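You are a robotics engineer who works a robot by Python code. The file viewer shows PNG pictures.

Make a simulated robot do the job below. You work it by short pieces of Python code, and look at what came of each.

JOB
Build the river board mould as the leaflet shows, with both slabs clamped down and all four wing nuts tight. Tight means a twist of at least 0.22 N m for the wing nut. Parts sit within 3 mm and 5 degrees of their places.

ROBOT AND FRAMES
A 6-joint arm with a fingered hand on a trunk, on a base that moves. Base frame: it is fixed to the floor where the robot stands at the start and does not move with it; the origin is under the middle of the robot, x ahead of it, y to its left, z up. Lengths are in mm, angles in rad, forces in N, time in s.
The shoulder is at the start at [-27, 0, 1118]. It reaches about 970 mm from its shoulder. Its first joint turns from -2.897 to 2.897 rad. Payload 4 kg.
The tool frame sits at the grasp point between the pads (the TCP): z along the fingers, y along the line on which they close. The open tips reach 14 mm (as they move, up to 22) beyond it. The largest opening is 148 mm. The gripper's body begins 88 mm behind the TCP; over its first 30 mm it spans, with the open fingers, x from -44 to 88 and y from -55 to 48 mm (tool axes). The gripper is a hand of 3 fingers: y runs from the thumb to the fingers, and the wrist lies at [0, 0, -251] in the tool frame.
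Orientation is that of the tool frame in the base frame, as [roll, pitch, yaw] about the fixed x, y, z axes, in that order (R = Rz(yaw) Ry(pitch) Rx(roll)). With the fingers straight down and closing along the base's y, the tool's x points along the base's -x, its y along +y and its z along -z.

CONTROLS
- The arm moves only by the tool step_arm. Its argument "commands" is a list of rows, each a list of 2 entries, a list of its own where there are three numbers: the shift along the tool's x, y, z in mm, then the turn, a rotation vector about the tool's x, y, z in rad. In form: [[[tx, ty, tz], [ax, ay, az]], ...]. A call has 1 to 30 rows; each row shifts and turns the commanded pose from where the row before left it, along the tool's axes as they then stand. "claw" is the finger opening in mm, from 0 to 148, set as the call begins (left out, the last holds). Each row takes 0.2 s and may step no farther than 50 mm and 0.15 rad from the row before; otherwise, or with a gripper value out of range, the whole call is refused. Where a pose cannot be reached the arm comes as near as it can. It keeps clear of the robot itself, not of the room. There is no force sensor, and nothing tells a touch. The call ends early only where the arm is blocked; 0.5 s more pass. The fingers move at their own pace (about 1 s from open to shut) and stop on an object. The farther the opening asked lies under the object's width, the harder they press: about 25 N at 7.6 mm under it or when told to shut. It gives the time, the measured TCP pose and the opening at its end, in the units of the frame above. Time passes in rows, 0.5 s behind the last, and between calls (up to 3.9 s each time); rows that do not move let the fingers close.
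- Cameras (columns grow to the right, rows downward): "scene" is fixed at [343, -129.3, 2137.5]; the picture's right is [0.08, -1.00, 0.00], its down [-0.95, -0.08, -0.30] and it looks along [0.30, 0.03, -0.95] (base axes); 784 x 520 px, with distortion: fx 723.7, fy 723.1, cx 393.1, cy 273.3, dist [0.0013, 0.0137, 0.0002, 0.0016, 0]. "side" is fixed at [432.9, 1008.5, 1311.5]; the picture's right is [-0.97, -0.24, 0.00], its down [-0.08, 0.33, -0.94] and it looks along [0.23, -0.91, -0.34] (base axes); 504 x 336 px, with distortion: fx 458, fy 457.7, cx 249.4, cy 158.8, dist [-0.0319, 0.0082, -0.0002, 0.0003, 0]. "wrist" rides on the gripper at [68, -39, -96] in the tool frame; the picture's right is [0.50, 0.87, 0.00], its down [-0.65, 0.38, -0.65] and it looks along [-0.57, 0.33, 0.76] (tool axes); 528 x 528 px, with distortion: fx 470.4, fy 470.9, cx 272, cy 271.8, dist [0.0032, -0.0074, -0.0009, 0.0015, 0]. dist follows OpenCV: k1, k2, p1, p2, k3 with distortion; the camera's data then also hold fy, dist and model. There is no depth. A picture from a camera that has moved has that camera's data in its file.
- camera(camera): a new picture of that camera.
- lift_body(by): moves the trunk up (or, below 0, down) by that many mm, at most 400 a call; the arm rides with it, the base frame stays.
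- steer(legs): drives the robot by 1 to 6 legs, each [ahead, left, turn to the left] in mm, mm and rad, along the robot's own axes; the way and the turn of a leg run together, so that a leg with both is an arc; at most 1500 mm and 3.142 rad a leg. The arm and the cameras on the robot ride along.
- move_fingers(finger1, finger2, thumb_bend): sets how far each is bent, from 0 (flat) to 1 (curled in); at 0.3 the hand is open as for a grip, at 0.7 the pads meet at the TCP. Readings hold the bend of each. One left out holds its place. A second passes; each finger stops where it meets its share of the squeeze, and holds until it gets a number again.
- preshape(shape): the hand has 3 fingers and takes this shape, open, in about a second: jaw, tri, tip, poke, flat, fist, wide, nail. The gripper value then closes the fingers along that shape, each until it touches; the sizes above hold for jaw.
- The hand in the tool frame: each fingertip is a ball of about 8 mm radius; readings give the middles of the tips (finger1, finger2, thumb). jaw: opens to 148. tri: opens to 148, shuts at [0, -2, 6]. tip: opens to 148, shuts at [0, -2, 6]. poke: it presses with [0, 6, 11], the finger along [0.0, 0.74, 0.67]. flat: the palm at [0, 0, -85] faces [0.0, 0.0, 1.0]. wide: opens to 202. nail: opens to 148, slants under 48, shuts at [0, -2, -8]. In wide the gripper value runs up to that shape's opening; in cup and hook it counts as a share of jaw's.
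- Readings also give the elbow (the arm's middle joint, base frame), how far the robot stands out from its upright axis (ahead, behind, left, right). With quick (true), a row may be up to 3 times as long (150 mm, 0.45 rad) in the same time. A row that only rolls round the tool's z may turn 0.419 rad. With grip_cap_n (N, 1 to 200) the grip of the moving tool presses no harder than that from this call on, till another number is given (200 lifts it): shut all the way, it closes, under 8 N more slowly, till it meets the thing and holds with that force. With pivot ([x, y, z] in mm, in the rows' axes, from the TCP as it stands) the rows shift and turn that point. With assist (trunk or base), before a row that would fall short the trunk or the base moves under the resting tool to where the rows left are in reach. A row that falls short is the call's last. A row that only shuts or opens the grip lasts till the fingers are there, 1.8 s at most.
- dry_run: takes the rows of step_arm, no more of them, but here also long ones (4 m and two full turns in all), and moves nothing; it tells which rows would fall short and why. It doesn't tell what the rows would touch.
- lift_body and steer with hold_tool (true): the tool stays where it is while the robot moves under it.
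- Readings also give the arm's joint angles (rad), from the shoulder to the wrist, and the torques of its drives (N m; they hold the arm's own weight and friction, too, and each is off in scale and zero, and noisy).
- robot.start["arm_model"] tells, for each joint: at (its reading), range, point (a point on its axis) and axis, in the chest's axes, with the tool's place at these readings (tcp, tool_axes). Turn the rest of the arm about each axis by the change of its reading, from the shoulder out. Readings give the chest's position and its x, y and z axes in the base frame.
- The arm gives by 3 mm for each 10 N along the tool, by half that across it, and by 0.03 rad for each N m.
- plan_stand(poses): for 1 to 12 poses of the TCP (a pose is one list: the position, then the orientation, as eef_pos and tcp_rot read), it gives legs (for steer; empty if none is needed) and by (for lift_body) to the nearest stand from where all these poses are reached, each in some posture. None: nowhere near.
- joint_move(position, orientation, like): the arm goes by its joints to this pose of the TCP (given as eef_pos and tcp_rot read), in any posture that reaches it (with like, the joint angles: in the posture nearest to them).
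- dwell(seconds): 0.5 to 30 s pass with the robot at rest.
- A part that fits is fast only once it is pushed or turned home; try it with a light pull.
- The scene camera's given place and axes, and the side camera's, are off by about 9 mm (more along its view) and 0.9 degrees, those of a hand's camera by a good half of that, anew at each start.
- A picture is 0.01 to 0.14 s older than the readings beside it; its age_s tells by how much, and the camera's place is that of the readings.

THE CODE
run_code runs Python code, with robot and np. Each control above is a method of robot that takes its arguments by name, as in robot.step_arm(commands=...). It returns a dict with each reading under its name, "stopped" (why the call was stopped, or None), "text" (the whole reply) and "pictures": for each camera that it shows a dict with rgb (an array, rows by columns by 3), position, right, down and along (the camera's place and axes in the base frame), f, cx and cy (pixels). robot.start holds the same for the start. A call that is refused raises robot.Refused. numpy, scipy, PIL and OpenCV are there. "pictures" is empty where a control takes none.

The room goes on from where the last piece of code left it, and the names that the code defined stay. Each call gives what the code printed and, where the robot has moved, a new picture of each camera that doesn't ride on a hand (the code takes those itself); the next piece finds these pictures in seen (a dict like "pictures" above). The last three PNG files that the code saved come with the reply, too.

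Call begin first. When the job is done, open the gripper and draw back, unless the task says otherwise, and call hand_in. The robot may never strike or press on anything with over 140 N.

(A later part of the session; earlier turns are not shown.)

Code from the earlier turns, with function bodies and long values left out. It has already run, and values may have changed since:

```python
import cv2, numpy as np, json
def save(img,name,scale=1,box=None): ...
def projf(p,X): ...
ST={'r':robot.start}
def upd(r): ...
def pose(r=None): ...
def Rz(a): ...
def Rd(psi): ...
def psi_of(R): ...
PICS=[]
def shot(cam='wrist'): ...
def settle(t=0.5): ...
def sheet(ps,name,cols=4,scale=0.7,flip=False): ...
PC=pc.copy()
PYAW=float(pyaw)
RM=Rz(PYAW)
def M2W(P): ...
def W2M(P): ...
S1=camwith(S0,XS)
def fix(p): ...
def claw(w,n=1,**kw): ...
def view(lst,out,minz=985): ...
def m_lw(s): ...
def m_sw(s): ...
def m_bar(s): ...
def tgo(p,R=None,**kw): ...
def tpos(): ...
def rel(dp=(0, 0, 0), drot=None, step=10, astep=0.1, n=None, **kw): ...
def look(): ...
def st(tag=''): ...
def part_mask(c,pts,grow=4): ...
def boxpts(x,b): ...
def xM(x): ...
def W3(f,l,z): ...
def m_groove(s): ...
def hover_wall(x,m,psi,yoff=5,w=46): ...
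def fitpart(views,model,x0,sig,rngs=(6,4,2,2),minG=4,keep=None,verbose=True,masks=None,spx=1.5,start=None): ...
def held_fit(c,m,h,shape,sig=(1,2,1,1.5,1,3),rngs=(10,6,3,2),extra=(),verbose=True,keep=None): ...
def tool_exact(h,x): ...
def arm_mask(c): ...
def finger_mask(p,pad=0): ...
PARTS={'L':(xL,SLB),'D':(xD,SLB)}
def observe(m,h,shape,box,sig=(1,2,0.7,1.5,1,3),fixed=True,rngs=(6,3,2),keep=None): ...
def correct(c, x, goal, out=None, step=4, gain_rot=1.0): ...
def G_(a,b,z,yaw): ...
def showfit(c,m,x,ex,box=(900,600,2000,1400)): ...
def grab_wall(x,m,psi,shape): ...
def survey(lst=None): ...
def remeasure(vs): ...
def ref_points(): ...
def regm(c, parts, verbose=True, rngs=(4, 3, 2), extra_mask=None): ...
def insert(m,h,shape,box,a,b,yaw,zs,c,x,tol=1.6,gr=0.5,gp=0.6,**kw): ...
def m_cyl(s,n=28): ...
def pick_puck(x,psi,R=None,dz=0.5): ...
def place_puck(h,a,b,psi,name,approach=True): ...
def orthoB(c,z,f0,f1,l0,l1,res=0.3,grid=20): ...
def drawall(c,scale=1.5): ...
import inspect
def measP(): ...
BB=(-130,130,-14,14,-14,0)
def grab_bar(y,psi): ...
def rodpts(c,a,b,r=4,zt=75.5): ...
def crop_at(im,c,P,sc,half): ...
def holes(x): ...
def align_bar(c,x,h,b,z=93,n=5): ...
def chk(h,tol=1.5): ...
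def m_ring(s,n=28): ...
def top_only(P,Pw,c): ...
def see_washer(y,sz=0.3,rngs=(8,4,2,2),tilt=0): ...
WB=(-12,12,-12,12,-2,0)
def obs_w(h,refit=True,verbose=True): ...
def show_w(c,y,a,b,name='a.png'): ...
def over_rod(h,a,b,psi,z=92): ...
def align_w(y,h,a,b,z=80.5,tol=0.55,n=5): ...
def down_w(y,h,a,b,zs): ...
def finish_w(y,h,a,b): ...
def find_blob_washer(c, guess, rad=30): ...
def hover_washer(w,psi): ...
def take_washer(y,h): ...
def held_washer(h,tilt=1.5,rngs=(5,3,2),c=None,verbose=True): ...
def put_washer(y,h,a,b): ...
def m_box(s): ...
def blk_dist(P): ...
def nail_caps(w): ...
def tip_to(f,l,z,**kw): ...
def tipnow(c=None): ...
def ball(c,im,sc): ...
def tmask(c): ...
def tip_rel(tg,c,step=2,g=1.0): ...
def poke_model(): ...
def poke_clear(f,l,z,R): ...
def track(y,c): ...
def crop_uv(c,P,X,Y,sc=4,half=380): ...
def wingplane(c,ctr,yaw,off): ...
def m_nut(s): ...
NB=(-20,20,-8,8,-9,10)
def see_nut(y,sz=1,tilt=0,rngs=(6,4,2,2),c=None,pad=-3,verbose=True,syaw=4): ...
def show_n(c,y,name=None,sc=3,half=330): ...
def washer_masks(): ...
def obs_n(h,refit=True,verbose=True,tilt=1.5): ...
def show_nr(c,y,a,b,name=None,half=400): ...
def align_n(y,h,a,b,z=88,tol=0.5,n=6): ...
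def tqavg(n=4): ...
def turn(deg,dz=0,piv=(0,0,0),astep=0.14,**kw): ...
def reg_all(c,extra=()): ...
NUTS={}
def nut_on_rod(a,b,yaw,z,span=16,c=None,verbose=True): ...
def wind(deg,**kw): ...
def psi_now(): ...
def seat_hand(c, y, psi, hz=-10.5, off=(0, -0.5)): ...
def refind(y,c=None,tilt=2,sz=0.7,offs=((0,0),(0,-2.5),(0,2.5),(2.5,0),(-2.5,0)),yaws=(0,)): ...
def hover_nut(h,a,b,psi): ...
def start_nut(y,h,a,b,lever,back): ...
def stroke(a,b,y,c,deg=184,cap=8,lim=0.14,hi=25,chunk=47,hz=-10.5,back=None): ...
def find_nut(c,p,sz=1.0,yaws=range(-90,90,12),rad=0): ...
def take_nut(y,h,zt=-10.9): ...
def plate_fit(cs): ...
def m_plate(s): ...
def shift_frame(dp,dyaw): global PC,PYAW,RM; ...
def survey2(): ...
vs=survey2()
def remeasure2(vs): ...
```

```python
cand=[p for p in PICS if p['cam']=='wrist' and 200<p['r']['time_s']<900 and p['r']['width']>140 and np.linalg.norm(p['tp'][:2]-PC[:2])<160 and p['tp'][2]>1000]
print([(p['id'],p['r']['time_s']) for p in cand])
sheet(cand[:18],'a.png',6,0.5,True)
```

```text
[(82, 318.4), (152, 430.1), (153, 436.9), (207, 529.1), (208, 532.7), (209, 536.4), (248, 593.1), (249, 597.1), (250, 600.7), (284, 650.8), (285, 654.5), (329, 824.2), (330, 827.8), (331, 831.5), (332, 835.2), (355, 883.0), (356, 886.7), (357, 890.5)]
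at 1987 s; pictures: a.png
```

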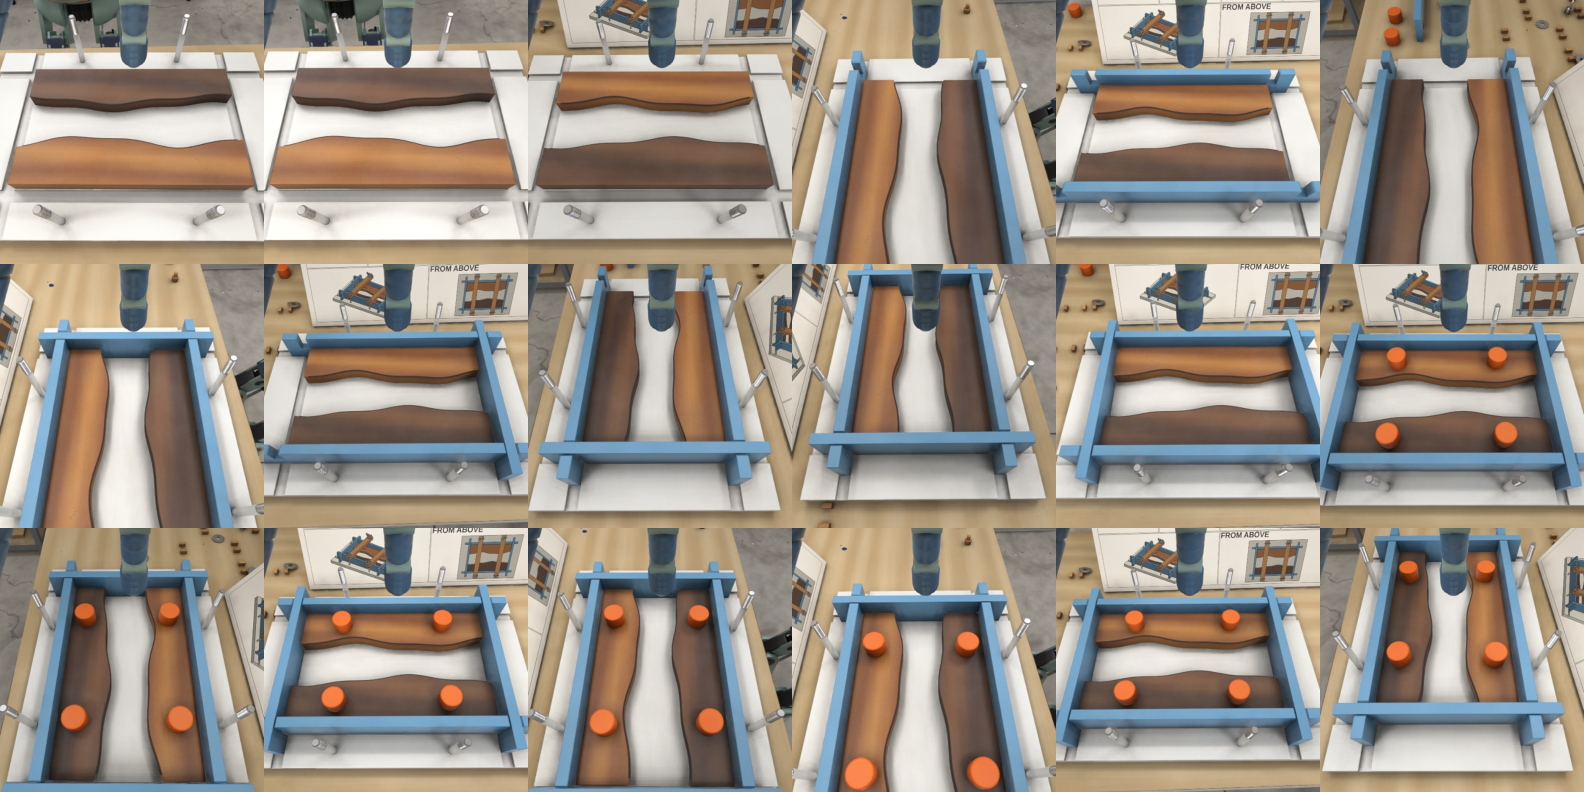

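```python
def orthoM(c,z,PC_,yaw_,res=0.25):
    A,B=np.meshgrid(np.arange(95,-95,-res),np.arange(150,-150,-res),indexing='ij'); P=np.c_[A.ravel(),B.ravel(),np.full(A.size,z)]@Rz(yaw_).T+PC_
    uv=projf(c,P).reshape(*A.shape,2).astype(np.float32); return cv2.remap(c['rgb'],uv[...,0],uv[...,1],cv2.INTER_CUBIC)
PC0=np.array([688.814,-7.687,879.42]); PY0=-10.1167
sav=(PC,PYAW,RM,dict(PARTS)); PC,PYAW,RM=PC0,PY0,Rz(PY0)
for k in list(PARTS):
    if k not in 'LD': PARTS.pop(k)
old=regm(fix(PICS[153]),[]); PC,PYAW,RM=sav[:3]; PARTS.update(sav[3])
o1=orthoM(old,19.8,PC0,PY0); o2=orthoM(vs[0],19.8,PC,PYAW)
ed=cv2.Canny(cv2.GaussianBlur(o1,(0,0),2),12,30); o3=o2.copy(); o3[ed>0]=(0,255,0)
save(np.vstack([o1,o3]),'a.png')
```

```text
reg [1.1  0.21 0.29] med 0.16 266
at 1987 s; pictures: a.png
```

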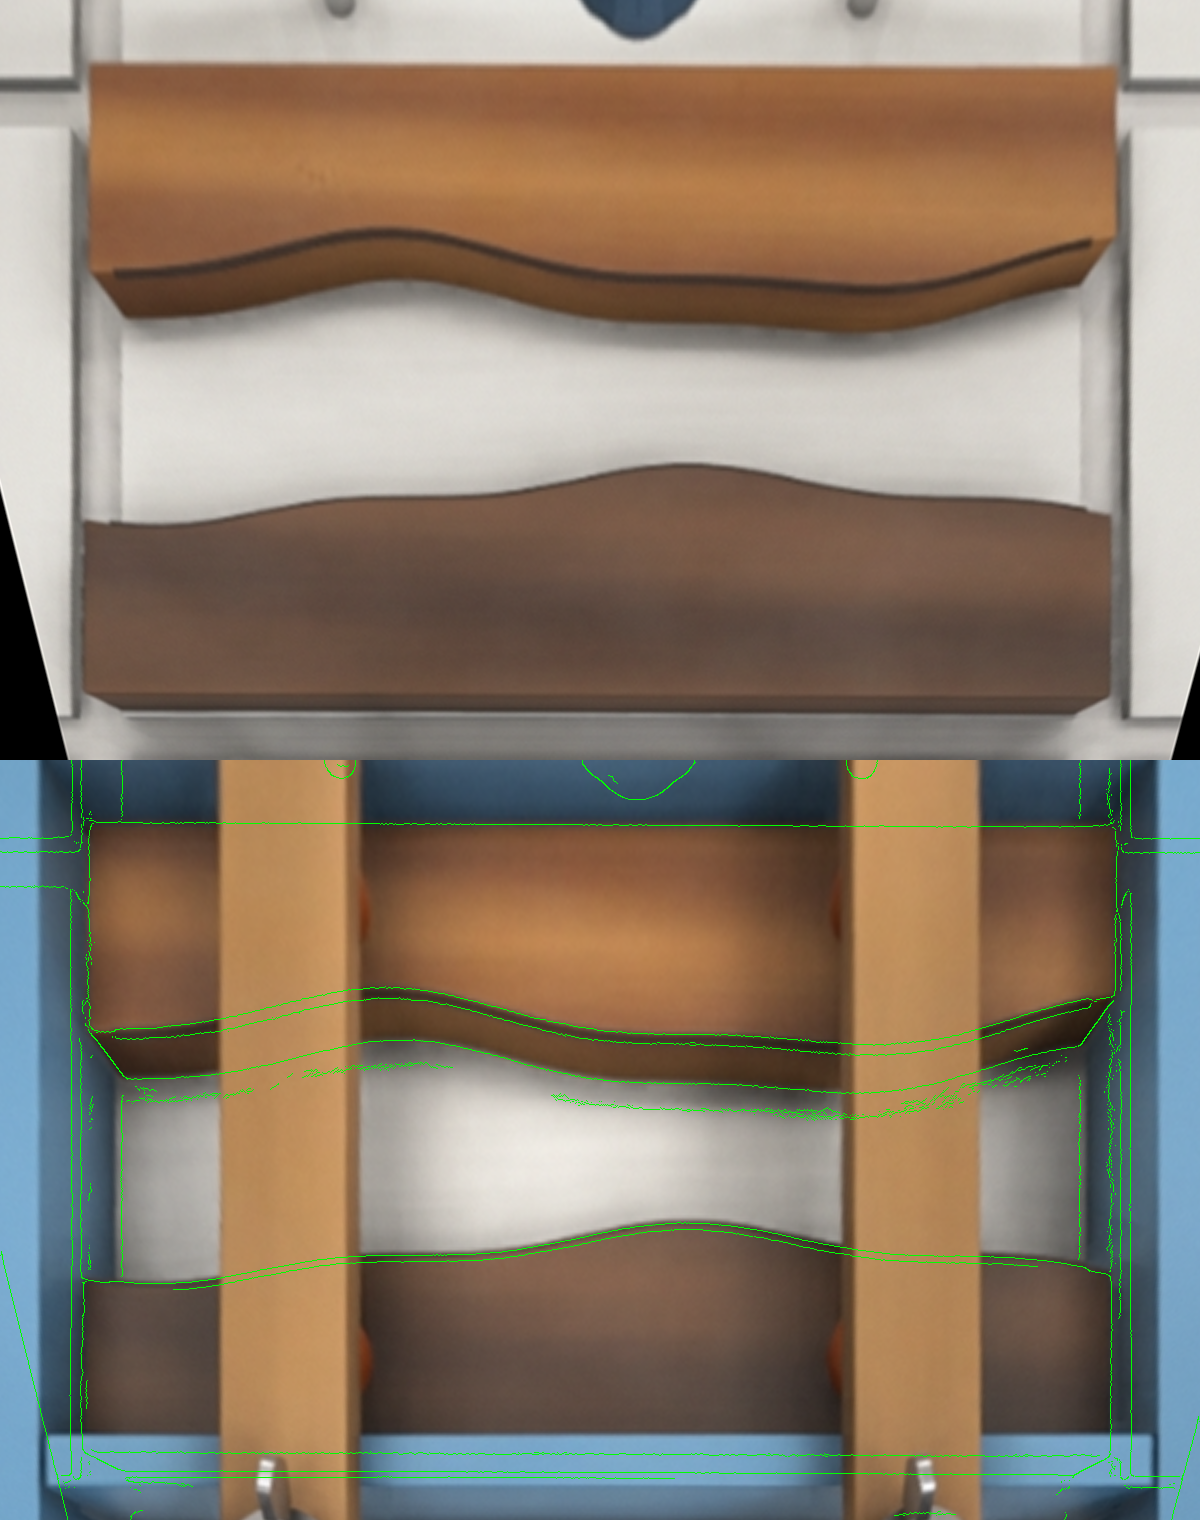

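```python
def goto_nut(a,b,hi,lookpsi=None,hz=-10):
    y=NUTS[(a,b)]; psi=y[3]+180*np.floor((hi-y[3])/180); lp=psi if lookpsi is None else lookpsi
    if tpos()[2]<1000: rel((0,0,30),step=8); tgo(np.r_[tpos()[:2],1005],step=20)
    d=psi_now()-lp
    if abs(d)>100 and abs(pose()[1][2,2])>0.999: wind(d)
    tgo(np.r_[y[:2],1005],Rd(lp),step=30)
    if ST['r']['shape']!='nail': upd(robot.preshape(shape='nail'))
    claw(46,2); tgo(y[:3]+[0,0,14],Rd(lp),step=12); c,y,h=nut_on_rod(a,b,y[3],W2M(y[:3])[2],span=8)
    rel(pose()[1]@(h[0]-[0,-0.5,hz]),step=5); c,y,h=nut_on_rod(a,b,y[3],W2M(y[:3])[2],span=0); return c,y
tgo(W3(640,90,1030),Rd(-20),step=30)
a,b=-112,70; c,y=goto_nut(a,b,40); J70=tqavg(10)[6]; print(J70)
seat_hand(c,y,psi_now()-((psi_now()-y[3]+90)%180-90),-10); claw(24,1,grip_cap_n=14); claw(0,2); settle(); st(); ims=[]; done=0
for i in range(12):
    turn(20,0.07); done+=20; T=tqavg(3); print(done,'J7 %.3f'%(T[6]-J70),T[:6].round(1),ST['r']['fingertips'])
    if i%2==0 or T[6]-J70>0.1: c=fix(shot()); ims.append(crop_at(cv2.resize(c['rgb'],None,fx=2,fy=2,interpolation=cv2.INTER_CUBIC),c,y[:3],2,195))
    if T[6]-J70>0.1 or ST['r']['joint angles'][6]>2.5: break
sheet(ims,'a.png',4,1,True)
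```

```text
nut (-112, 70) M [-112.13   70.27   66.62] yaw -1462.7 in hand [ 0.5  0.8 12.2] fit 0.45 84 reg 278 psi -22.8 J7 -1.091
nut (-112, 70) M [-112.17   70.47   66.47] yaw -1462.3 in hand [  0.2  -1.  -10.1] fit 0.43 77 reg 275 psi -22.8 J7 -1.084
0.08199999999999999
 p [589.416  83.448 934.942] w 10.9 tips [[10.0, 7.1, -9.2], [-10.7, 6.8, -7.8], [-0.9, -13.1, -7.9]] tq [0.9, -15.35, -0.01, -3.68, -0.11, 0.13, -0.02]
20 J7 0.095 [  1.  -15.7   0.3  -3.4  -0.    0.5] [[10.1, 6.3, -9.1], [-10.8, 7.9, -8.2], [-0.9, -13.1, -7.9]]
40 J7 0.111 [  1.8 -15.8   0.4  -2.5  -0.3   0.7] [[10.1, 6.3, -9.1], [-11.0, 8.3, -9.2], [-0.9, -13.1, -7.9]]
at 2011 s; pictures: scene, side, a.png
```

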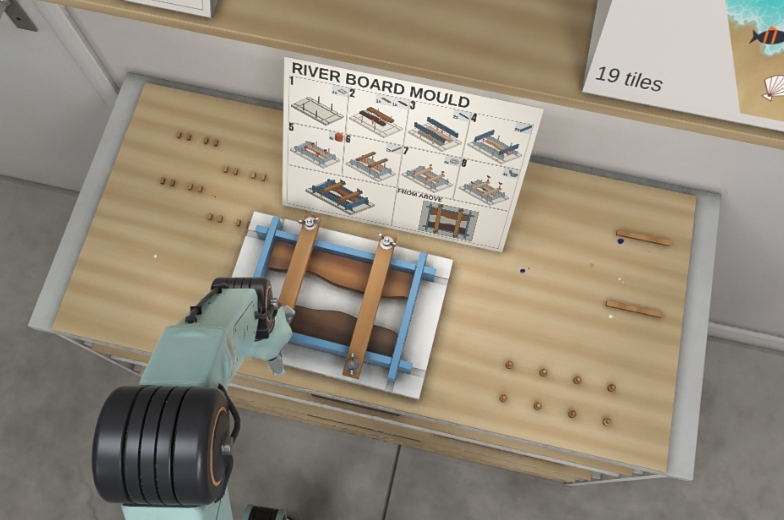

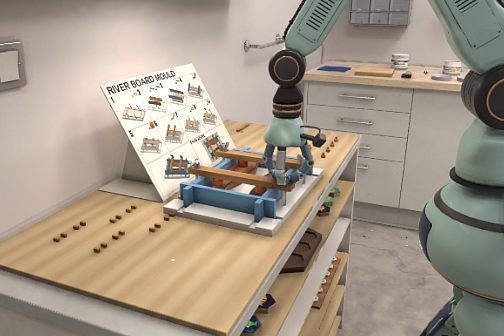

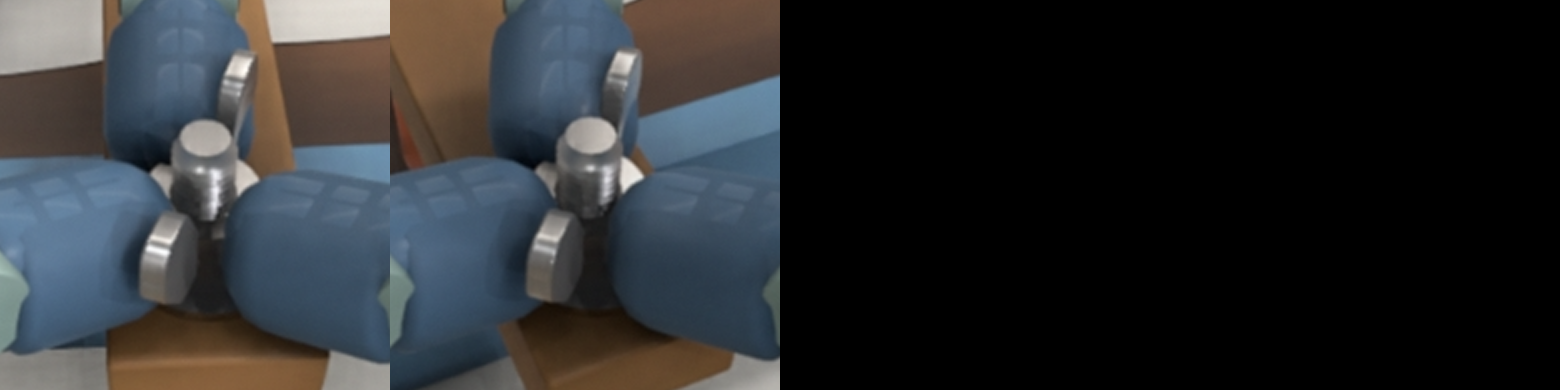

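```python
ims=[]
for i in range(8):
    turn(15,0.03); done+=15; T=tqavg(3); print(done,'J7 %.3f'%(T[6]-J70),T[:6].round(1),ST['r']['fingertips'])
    c=fix(shot()); ims.append(crop_at(cv2.resize(c['rgb'],None,fx=2,fy=2,interpolation=cv2.INTER_CUBIC),c,y[:3],2,195))
    if T[6]-J70>0.17 or ST['r']['joint angles'][6]>2.5: break
sheet(ims,'a.png',4,1,True)
```

```text
55 J7 0.131 [  1.7 -15.9   0.2  -2.5  -0.2   0.8] [[10.3, 6.4, -9.0], [-10.4, 8.7, -8.3], [-0.9, -13.1, -7.9]]
70 J7 0.165 [  0.7 -15.3   0.2  -1.6   0.2   1.3] [[10.3, 4.9, -9.6], [-10.4, 8.7, -8.3], [-0.9, -13.1, -7.9]]
85 J7 0.205 [  0.5 -15.4   0.2  -1.5   0.3   1.3] [[9.6, 6.4, -8.3], [-10.4, 8.7, -8.3], [-0.3, -13.0, -7.9]]
at 2018 s; pictures: scene, side, a.png
```

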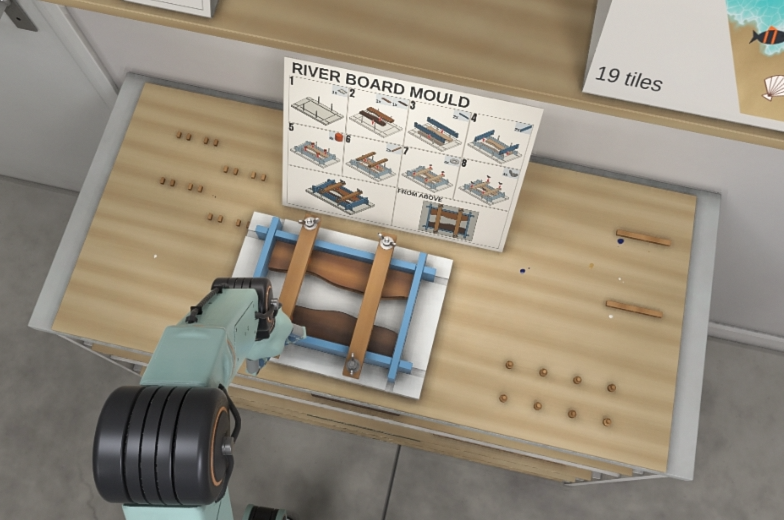

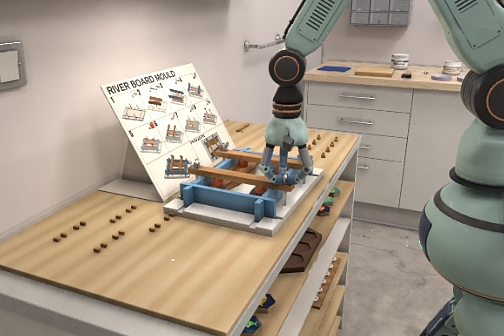

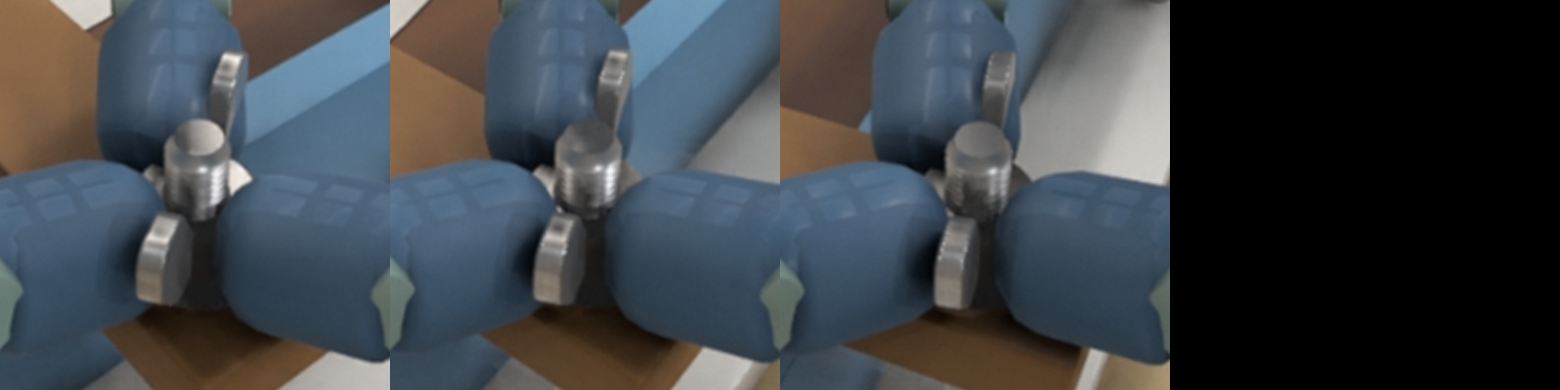

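```python
LOOK={(-112,70):-40,(112,70):-140,(112,-70):50,(-112,-70):-20}
TL={}
def let_go(a,b,y,done,lag=15):
    turn(-10); claw(46,2); wind(psi_now()-LOOK[(a,b)]); yaw0=y[3]
    c,y,h=nut_on_rod(a,b,yaw0-done+lag,W2M(y[:3])[2]-1.25*done/360,span=16); print('  nut turned %.0f of %.0f'%(yaw0-y[3],done)); return c,y
def tighten(a,b,c,y,goal,cap=14,step=25,maxdeg=200,n=3):
    hi=np.degrees(ST['r']['robot x, y, heading'][2]-ST['r']['joint angles'][0])-90+np.degrees(2.8)
    psi=y[3]+180*np.floor((hi-y[3])/180)
    seat_hand(c,y,psi,-10); claw(24,1,grip_cap_n=cap); claw(0,2); done=0; L=[]; t=0
    while done<maxdeg:
        d=min(step if t<goal-0.07 else 10,np.degrees(2.9-ST['r']['joint angles'][6]))
        if d<3: break
        turn(d,1.25*d/360); done+=d; T=tqavg(n); t=T[6]-J70
        if t>goal-0.02: t=(t*n+(tqavg(6)[6]-J70)*6)/(n+6)
        L.append((int(done),round(float(t),3)))
        if t>=goal: break
    print((a,b),L,'lateral',T[:6].round(1),ST['r']['fingertips']); TL.setdefault((a,b),[]).append(L)
    cg=fix(shot()); ST['cg']=crop_at(cv2.resize(cg['rgb'],None,fx=2,fy=2,interpolation=cv2.INTER_CUBIC),cg,y[:3],2,195)
    c,y=let_go(a,b,y,done); return c,y,t
c,y=let_go(a,b,y,done); ims=[show_nr(c,y,a,b,half=195)]
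a,b=112,70; c,y=goto_nut(a,b,60,LOOK[(a,b)])
for k in range(3):
    c,y,t=tighten(a,b,c,y,0.15)
    if t>=0.15: break
ims+=[ST['cg'],show_nr(c,y,a,b,half=195)]; sheet(ims,'a.png',3,1.3,True)
```

```text
nut (-112, 70) M [-112.11   70.18   66.28] yaw -1529.2 in hand [-0.7 -0.6 -9.3] fit 0.35 89 reg 299 psi -39.6 J7 -0.796
  nut turned 67 of 85
nut (112, 70) M [112.07  70.08  65.94] yaw -1158.1 in hand [ 0.2 -1.3 13.9] fit 0.37 86 reg 182 psi -139.9 J7 0.841
nut (112, 70) M [111.98  70.16  65.83] yaw -1158.1 in hand [ 0.2  0.2 -9.2] fit 0.33 78 reg 109 psi -139.9 J7 0.843
(112, 70) [(25, 0.179)] lateral [  0.9 -22.8   0.3  -4.2   0.1   1. ] [[9.5, 6.8, -10.2], [-12.8, 9.6, -8.1], [-0.3, -18.0, -7.4]]
nut (112, 70) M [111.94  70.11  65.92] yaw -1162.7 in hand [ -1.   -0.1 -10.3] fit 0.39 74 reg 88 psi -140.0 J7 0.84
  nut turned 5 of 25
at 2044 s; pictures: scene, side, a.png
```

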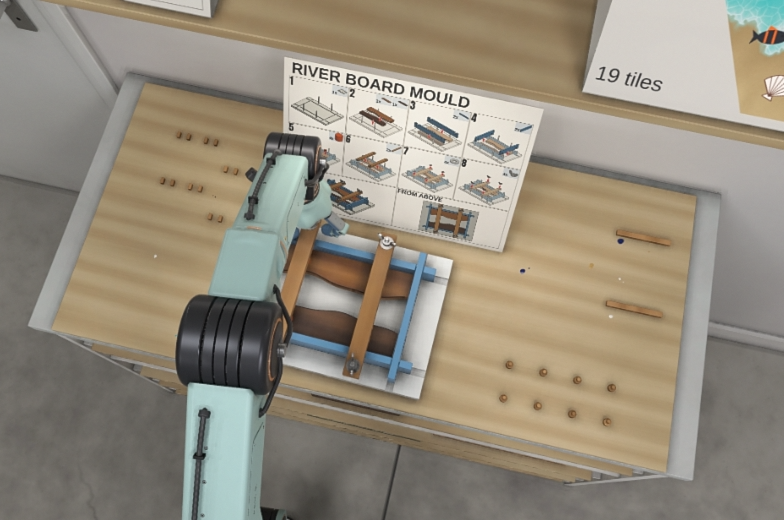

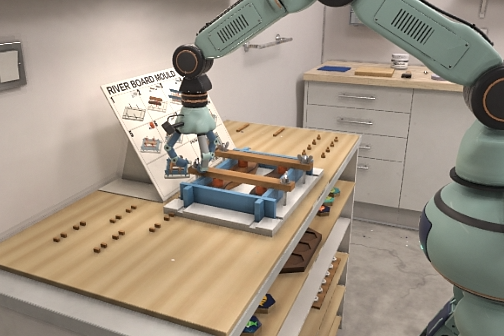

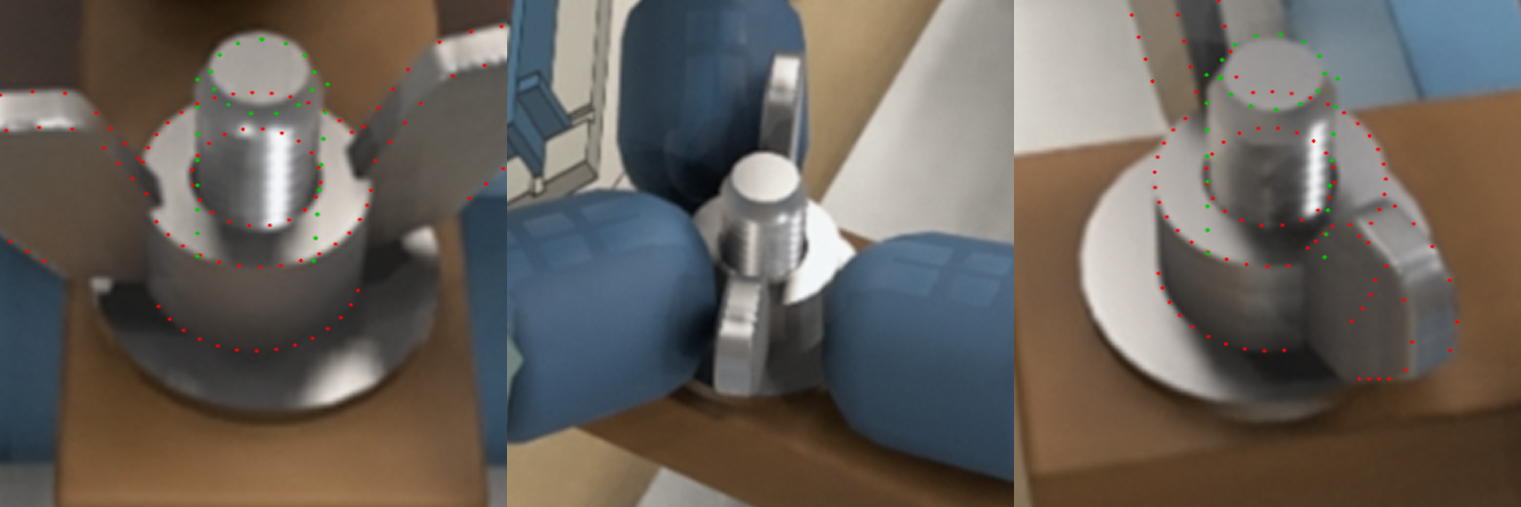

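```python
ims=[]
for (a,b),goal in(((112,-70),0.09),((-112,-70),0.15)):
    c,y=goto_nut(a,b,60,LOOK[(a,b)])
    for k in range(3):
        c,y,t=tighten(a,b,c,y,goal,step=20)
        if t>=goal: break
    ims+=[ST['cg'],show_nr(c,y,a,b,half=195)]
sheet(ims,'a.png',4,1,True)
```

```text
nut (112, -70) M [112.18 -70.    66.74] yaw -1200.2 in hand [-1.4  0.7 13.1] fit 0.38 91 reg 159 psi 49.9 J7 -2.709
nut (112, -70) M [112.18 -70.04  66.74] yaw -1200.2 in hand [ 0.3 -0.7 -9.5] fit 0.35 79 reg 141 psi 49.9 J7 -2.705
(112, -70) [(20, 0.068), (30, 0.028), (40, 0.061), (50, 0.054), (60, 0.068), (70, 0.055), (80, 0.015), (100, 0.058), (110, 0.087), (120, 0.061), (130, 0.038), (140, 0.025), (150, 0.064)] lateral [ -1.3 -25.6   0.4  -7.3   0.8  -0.8] [[8.2, 6.0, -8.4], [-10.2, 8.4, -9.0], [0.3, -13.8, -8.3]]
nut (112, -70) M [112.04 -69.91  66.83] yaw -1329.5 in hand [  0.    0.6 -10.5] fit 0.47 76 reg 137 psi 50.2 J7 -2.716
  nut turned 129 of 150
(112, -70) [(20, 0.058), (30, 0.099)] lateral [  1.3 -23.2   0.7  -4.4  -0.    0.7] [[9.9, 7.3, -8.3], [-7.9, 8.1, -7.5], [0.0, -13.7, -8.6]]
nut (112, -70) M [112.07 -69.92  66.6 ] yaw -1344.2 in hand [ 0.3  0.2 -9.7] fit 0.46 78 reg 139 psi 50.0 J7 -2.717
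  nut turned 15 of 30
nut (-112, -70) M [-112.14  -69.72   66.5 ] yaw -1437.5 in hand [-0.5  0.3 14.3] fit 0.41 82 reg 352 psi -20.0 J7 -1.548
nut (-112, -70) M [-112.14  -69.72   66.53] yaw -1438.1 in hand [ -0.3  -1.  -10. ] fit 0.37 76 reg 196 psi -20.0 J7 -1.546
(-112, -70) [(20, 0.088), (30, 0.147), (40, 0.161)] lateral [  2.6 -14.7   0.3  -3.1  -0.4   0.2] [[8.5, 6.8, -8.1], [-9.3, 7.7, -8.6], [-0.3, -14.3, -9.2]]
nut (-112, -70) M [-112.19  -69.69   66.47] yaw -1458.5 in hand [ -0.3  -0.9 -10.3] fit 0.39 79 reg 194 psi -20.0 J7 -1.56
  nut turned 20 of 40
at 2152 s; pictures: scene, side, a.png
```

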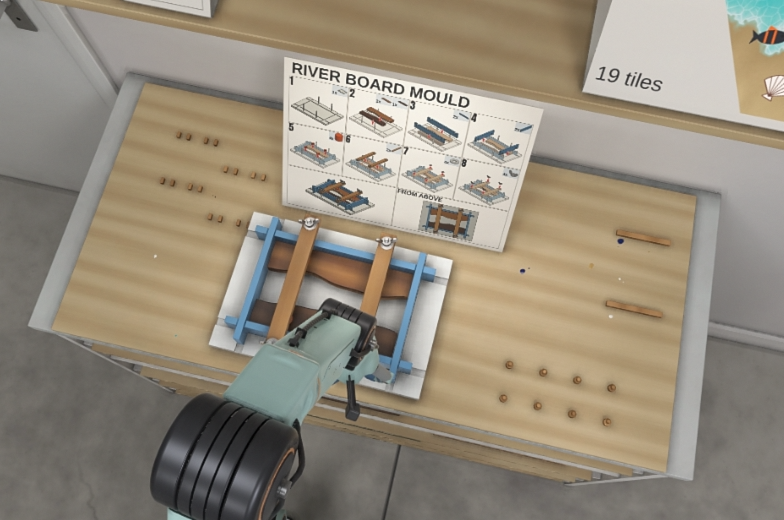

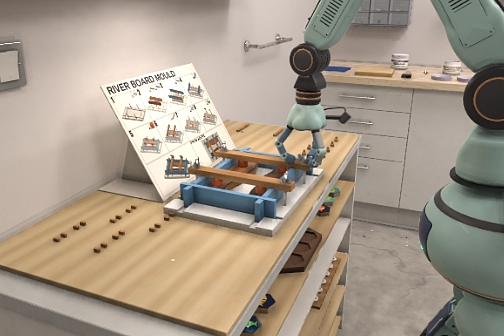

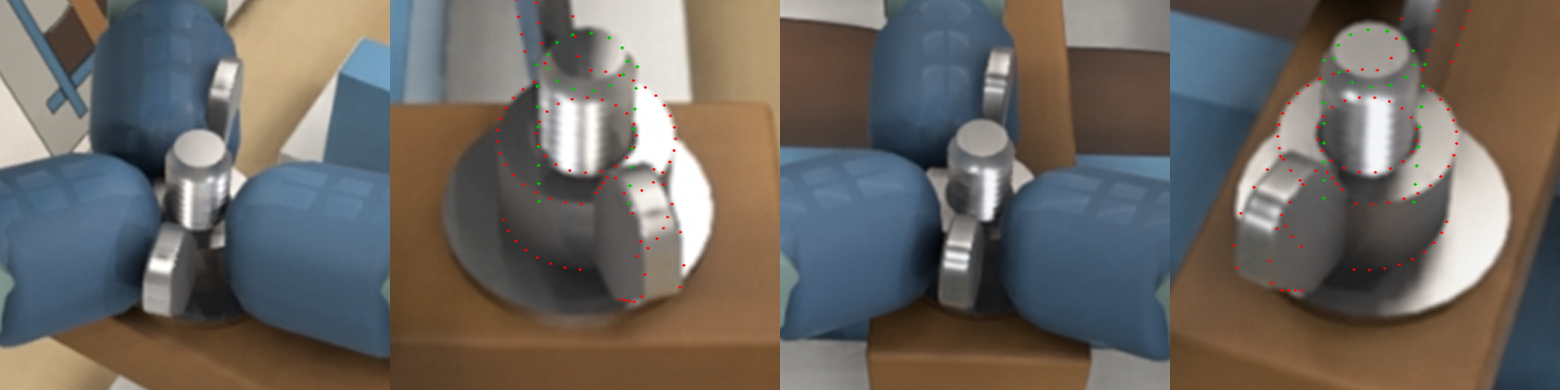

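```python
import inspect
a,b=112,-70
c,y=goto_nut(a,b,60,LOOK[(a,b)])
print('J7 base', tqavg(6)[6], J70)
c,y,t=tighten(a,b,c,y,0.26,cap=16,step=20)
print(t)
save(ST['cg'],'g.png'); save(c['rgb'],'w.png')
```

```text
nut (112, -70) M [112.18 -69.94  67.25] yaw -1344.1 in hand [ 0.3  0.6 13.4] fit 0.40 90 reg 153 psi 50.0 J7 -2.71
nut (112, -70) M [112.08 -69.96  66.77] yaw -1344.1 in hand [-0.3  0.3 -9.5] fit 0.26 70 reg 137 psi 50.0 J7 -2.712
J7 base 0.08333333333333333 0.08199999999999999
(112, -70) [(20, 0.085), (40, 0.145), (60, 0.178), (80, 0.492)] lateral [  0.2 -22.7   0.3  -2.9   0.6   1.5] [[8.3, 5.3, -9.3], [-7.1, 11.5, -9.9], [-0.6, -15.8, -9.8]]
nut (112, -70) M [112.11 -69.96  66.37] yaw -1396.5 in hand [-0.   0.4 -9.5] fit 0.52 68 reg 139 psi 50.0 J7 -2.709
  nut turned 52 of 80
0.49244444444444446
at 2187 s; pictures: scene, side, g.png, w.png
```

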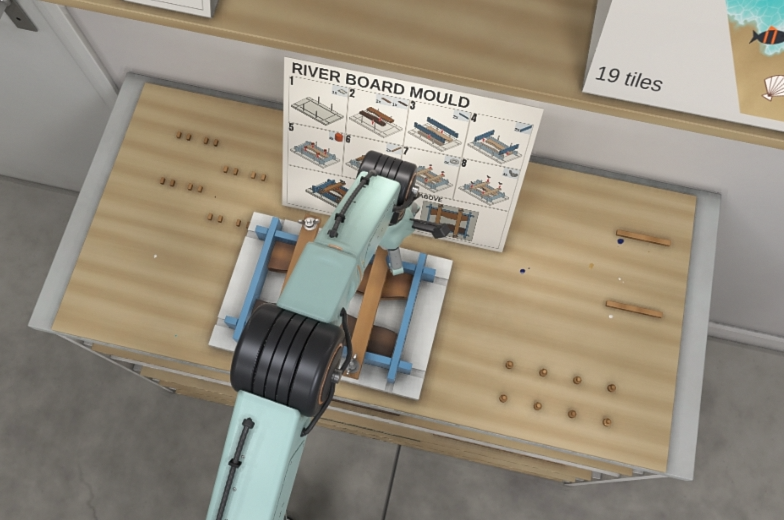

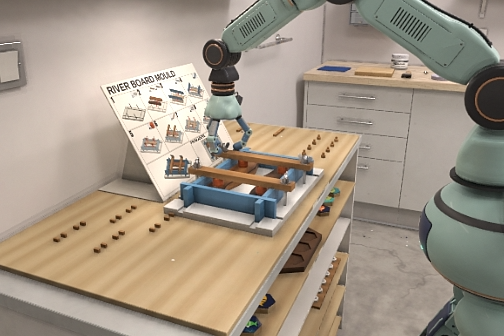

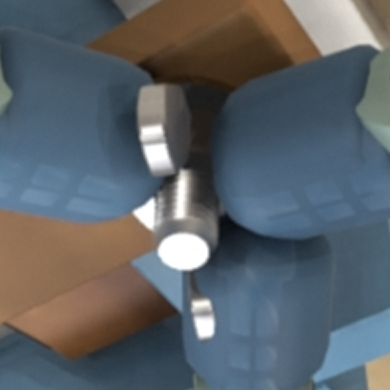

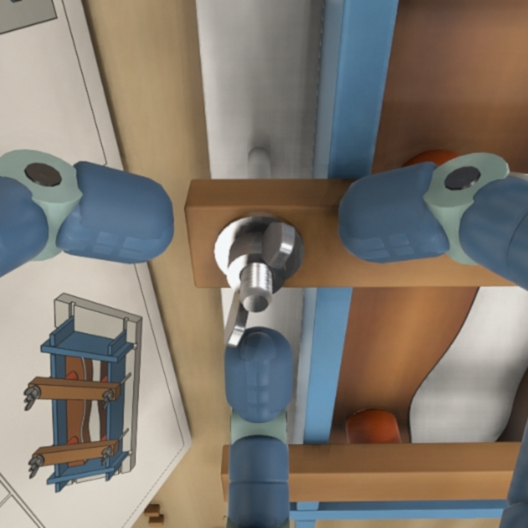

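```python
print(tqavg(4).round(2))
for k,v in TL.items(): print(k,v)
s=fix(seen['scene'])['rgb'] if False else seen['scene']['rgb']
s0=S1['rgb'] if isinstance(S1,dict) else S1
A=cv2.resize(s0[40:280,260:560],None,fx=2.5,fy=2.5,interpolation=cv2.INTER_CUBIC);B=cv2.resize(s[40:280,260:560],None,fx=2.5,fy=2.5,interpolation=cv2.INTER_CUBIC)
save(np.hstack([A,B]),'cmp.png')
print(ST['r']['joint angles'])
```

```text
[  0.86 -23.91   0.34  -5.43  -0.02   0.03   0.1 ]
(112, 70) [[(25, 0.179)]]
(112, -70) [[(20, 0.068), (30, 0.028), (40, 0.061), (50, 0.054), (60, 0.068), (70, 0.055), (80, 0.015), (100, 0.058), (110, 0.087), (120, 0.061), (130, 0.038), (140, 0.025), (150, 0.064)], [(20, 0.058), (30, 0.099)], [(20, 0.085), (40, 0.145), (60, 0.178), (80, 0.492)]]
(-112, -70) [[(20, 0.088), (30, 0.147), (40, 0.161)]]
[0.131, 0.785, 0.0, 1.295, 0.014, 0.96, -2.709]
at 2189 s; pictures: scene, side, cmp.png
```

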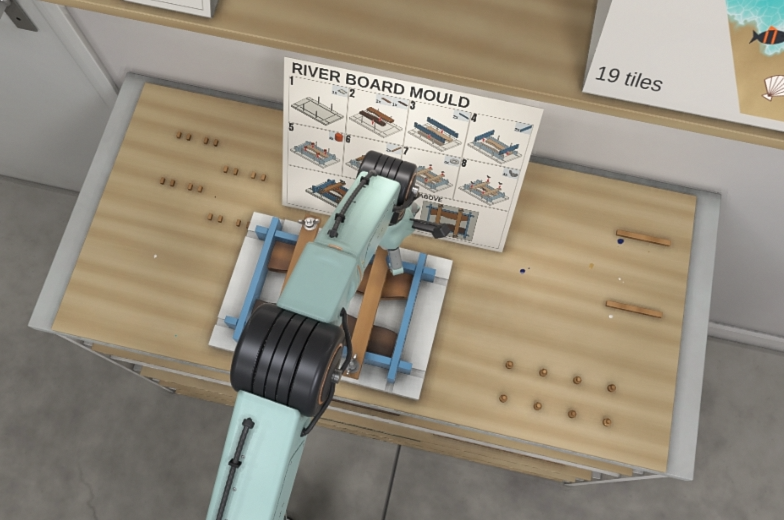

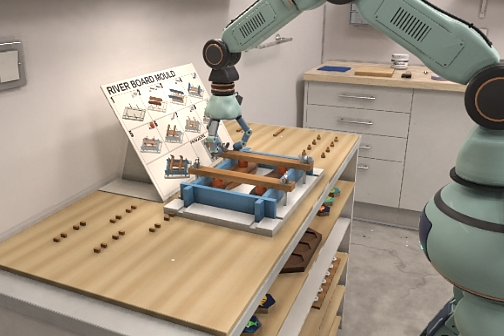

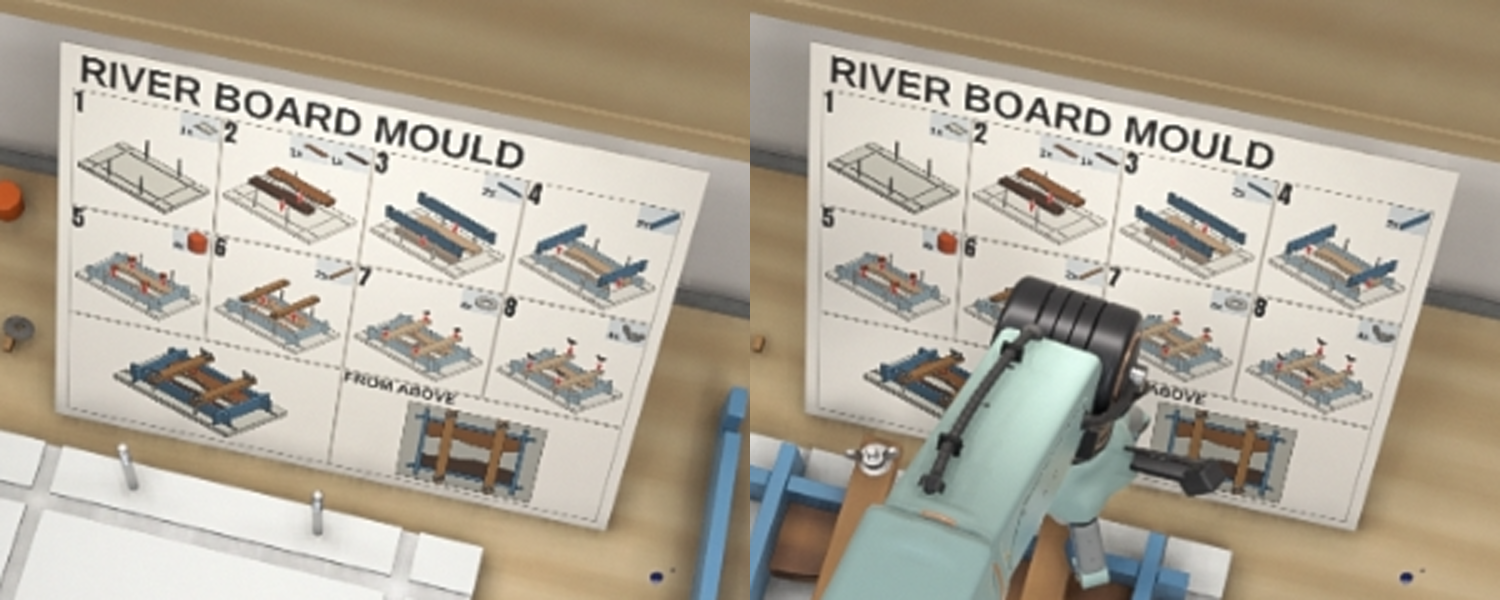

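```python
def tighten2(a,b,c,y,goal,cap=16,steps=(10,10,8,8,8,8,8,8,8,8,8,8,8,8),n=4,psi=None):
    hi=np.degrees(ST['r']['robot x, y, heading'][2]-ST['r']['joint angles'][0])-90+np.degrees(2.85)
    if psi is None: psi=y[3]+180*np.floor((hi-y[3])/180)
    seat_hand(c,y,psi,-10); T0=tqavg(3); claw(24,1,grip_cap_n=cap); claw(0,2); done=0; L=[]; t=0; print('psi0 %.0f'%psi)
    ims=[]
    for d in steps:
        d=min(d,np.degrees(2.9-ST['r']['joint angles'][6]))
        if d<3: break
        turn(d,1.25*d/360); done+=d; T=tqavg(n); t=T[6]-J70
        if t>goal-0.03: t=(t*n+(tqavg(6)[6]-J70)*6)/(n+6)
        L.append((int(done),round(float(t),3))); print('  ',L[-1],(T-T0)[:6].round(1),'psi %.1f'%psi_of(pose()[1]),np.round(ST['r']['fingertips'],0).tolist())
        cg=fix(shot()); ims.append(crop_at(cv2.resize(cg['rgb'],None,fx=2,fy=2,interpolation=cv2.INTER_CUBIC),cg,y[:3],2,195))
        if t>=goal: break
    TL.setdefault((a,b),[]).append(L); ST['ims']=ims
    c,y=let_go(a,b,y,done); return c,y,t
c,y,t=tighten2(a,b,c,y,0.34)
sheet(ST['ims'][-8:],'g.png',4,1)
```

```text
psi0 43
   (10, 0.141) [-0.5 -0.7  0.  -1.9  0.3 -1.1] psi 34.0 [[10.0, 5.0, -10.0], [-10.0, 9.0, -10.0], [0.0, -13.0, -9.0]]
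   (20, 0.338) [-0.7 -0.1  0.2 -1.6  0.5 -1.3] psi 24.2 [[10.0, 3.0, -9.0], [-9.0, 10.0, -11.0], [0.0, -14.0, -9.0]]
   (28, 0.541) [ 0.7  0.4  0.  -1.4  0.3 -1.2] psi 16.7 [[11.0, 2.0, -9.0], [-7.0, 12.0, -11.0], [0.0, -13.0, -9.0]]
nut (112, -70) M [112.07 -69.92  66.37] yaw -1397.7 in hand [  0.1  -1.3 -10.9] fit 0.59 65 reg 135 psi 50.2 J7 -2.712
  nut turned 1 of 28
at 2212 s; pictures: scene, side, g.png
```

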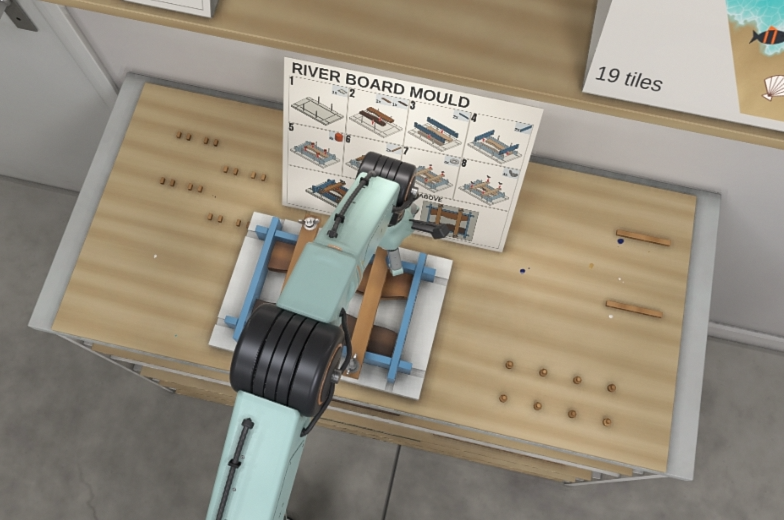

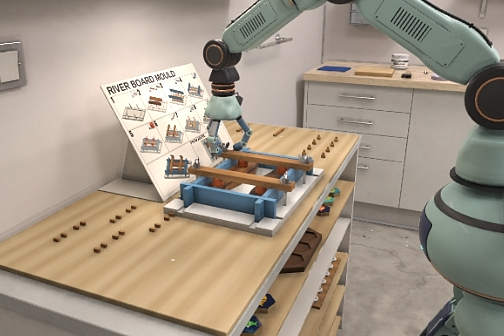

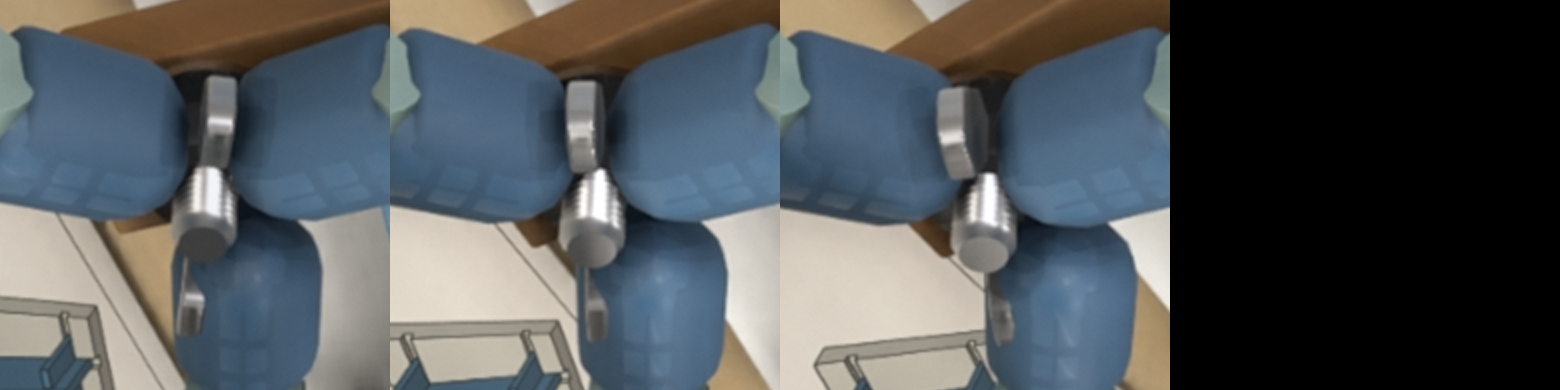

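```python
def tighten3(a,b,c,y,goal=0.36,cap=16,n=4,psi=None,maxdeg=150):
    hi=np.degrees(ST['r']['robot x, y, heading'][2]-ST['r']['joint angles'][0])-90+np.degrees(2.85)
    if psi is None: psi=y[3]+180*np.floor((hi-y[3])/180)
    seat_hand(c,y,psi,-10); T0=tqavg(3); claw(24,1,grip_cap_n=cap); claw(0,2); done=0; L=[]; t=0; print('psi0 %.0f'%psi)
    ims=[]
    while done<maxdeg:
        d=10 if t<0.2 else 5
        d=min(d,np.degrees(2.9-ST['r']['joint angles'][6]))
        if d<3: break
        turn(d,1.25*d/360); done+=d; T=tqavg(n); t=T[6]-J70
        if t>goal-0.03: t=(t*n+(tqavg(6)[6]-J70)*6)/(n+6)
        L.append((int(done),round(float(t),3))); print('  ',L[-1],(T-T0)[:6].round(1),'psi %.1f'%psi_of(pose()[1]),np.round(ST['r']['fingertips'],0).tolist())
        cg=fix(shot()); ims.append(crop_at(cv2.resize(cg['rgb'],None,fx=2,fy=2,interpolation=cv2.INTER_CUBIC),cg,y[:3],2,195))
        if t>=goal: break
    TL.setdefault((a,b),[]).append(L); ST['ims']=ims
    c,y=let_go(a,b,y,done,lag=22); return c,y,t
a,b=-112,-70
c,y=goto_nut(a,b,60,LOOK[(a,b)])
c,y,t=tighten3(a,b,c,y,0.36)
sheet(ST['ims'][-8:],'g.png',4,1)
```

```text
nut (-112, -70) M [-112.17  -69.65   66.5 ] yaw -1458.6 in hand [ 2.1  0.2 12.7] fit 0.43 81 reg 342 psi -19.9 J7 -1.56
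nut (-112, -70) M [-112.21  -69.66   66.42] yaw -1458.3 in hand [ 0.6 -0.2 -9.2] fit 0.37 80 reg 201 psi -19.9 J7 -1.562
psi0 -18
   (10, 0.066) [ 0.9 -0.8 -0.1  0.8 -0.1  0.6] psi -28.2 [[10.0, 6.0, -9.0], [-10.0, 8.0, -9.0], [0.0, -13.0, -10.0]]
   (20, 0.183) [ 1.  -0.4 -0.   1.3 -0.   0.7] psi -38.4 [[9.0, 7.0, -9.0], [-10.0, 9.0, -8.0], [0.0, -13.0, -10.0]]
   (30, 0.201) [ 1.8 -0.8 -0.   0.6 -0.3  0.4] psi -48.0 [[8.0, 8.0, -8.0], [-10.0, 9.0, -8.0], [0.0, -13.0, -10.0]]
   (35, 0.221) [ 1.9 -0.7 -0.1  0.6 -0.3  0.4] psi -52.8 [[8.0, 8.0, -8.0], [-10.0, 9.0, -8.0], [0.0, -13.0, -10.0]]
   (40, 0.211) [ 1.9 -0.6 -0.   0.7 -0.3  0.5] psi -58.0 [[10.0, 8.0, -9.0], [-8.0, 9.0, -8.0], [0.0, -13.0, -10.0]]
   (45, 0.236) [ 1.  -0.5 -0.1  1.2  0.   0.7] psi -62.5 [[8.0, 8.0, -8.0], [-8.0, 9.0, -8.0], [0.0, -13.0, -10.0]]
   (50, 0.285) [ 1.3 -0.4 -0.3  2.1 -0.1  1.1] psi -67.7 [[8.0, 8.0, -8.0], [-8.0, 9.0, -8.0], [0.0, -13.0, -10.0]]
   (55, 0.303) [ 1.3 -0.2  0.   2.2 -0.   1.2] psi -72.6 [[8.0, 8.0, -8.0], [-8.0, 9.0, -8.0], [0.0, -13.0, -10.0]]
   (60, 0.31) [ 0.9 -0.7  0.1  0.9  0.1  0.6] psi -78.0 [[8.0, 8.0, -8.0], [-8.0, 9.0, -8.0], [0.0, -13.0, -10.0]]
   (65, 0.305) [ 1.1 -0.4 -0.1  2.3  0.   1.2] psi -83.1 [[8.0, 8.0, -8.0], [-8.0, 9.0, -8.0], [0.0, -13.0, -10.0]]
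   (70, 0.316) [ 1.2 -0.3 -0.   2.3 -0.   1.2] psi -87.9 [[9.0, 8.0, -10.0], [-9.0, 11.0, -8.0], [0.0, -13.0, -10.0]]
   (75, 0.29) [ 1.4 -0.4  0.1  2.2 -0.1  1.1] psi -93.0 [[8.0, 8.0, -9.0], [-9.0, 11.0, -8.0], [0.0, -13.0, -10.0]]
   (80, 0.324) [ 1.1 -0.5 -0.1  1.8  0.1  1. ] psi -98.0 [[8.0, 8.0, -9.0], [-8.0, 10.0, -8.0], [0.0, -13.0, -10.0]]
   (85, 0.303) [ 0.3 -0.2  0.   2.3  0.3  1.1] psi -103.1 [[8.0, 8.0, -9.0], [-7.0, 10.0, -8.0], [-0.0, -14.0, -9.0]]
   (90, 0.324) [ 0.2 -0.1 -0.   2.3  0.3  1.2] psi -107.8 [[9.0, 7.0, -9.0], [-7.0, 10.0, -8.0], [-0.0, -14.0, -9.0]]
   (95, 0.363) [-0.   0.9  0.2  2.7  0.5  1.3] psi -112.4 [[9.0, 7.0, -9.0], [-7.0, 10.0, -10.0], [-0.0, -14.0, -9.0]]
reg [2.66 0.22 0.26] med 0.33 200
nut (-112, -70) M [-112.22  -69.32   66.03] yaw -1517.5 in hand [  0.3  -0.7 -10.1] fit 0.41 88 reg 200 psi -20.2 J7 -1.567
  nut turned 59 of 95
at 2282 s; pictures: scene, side, g.png
```

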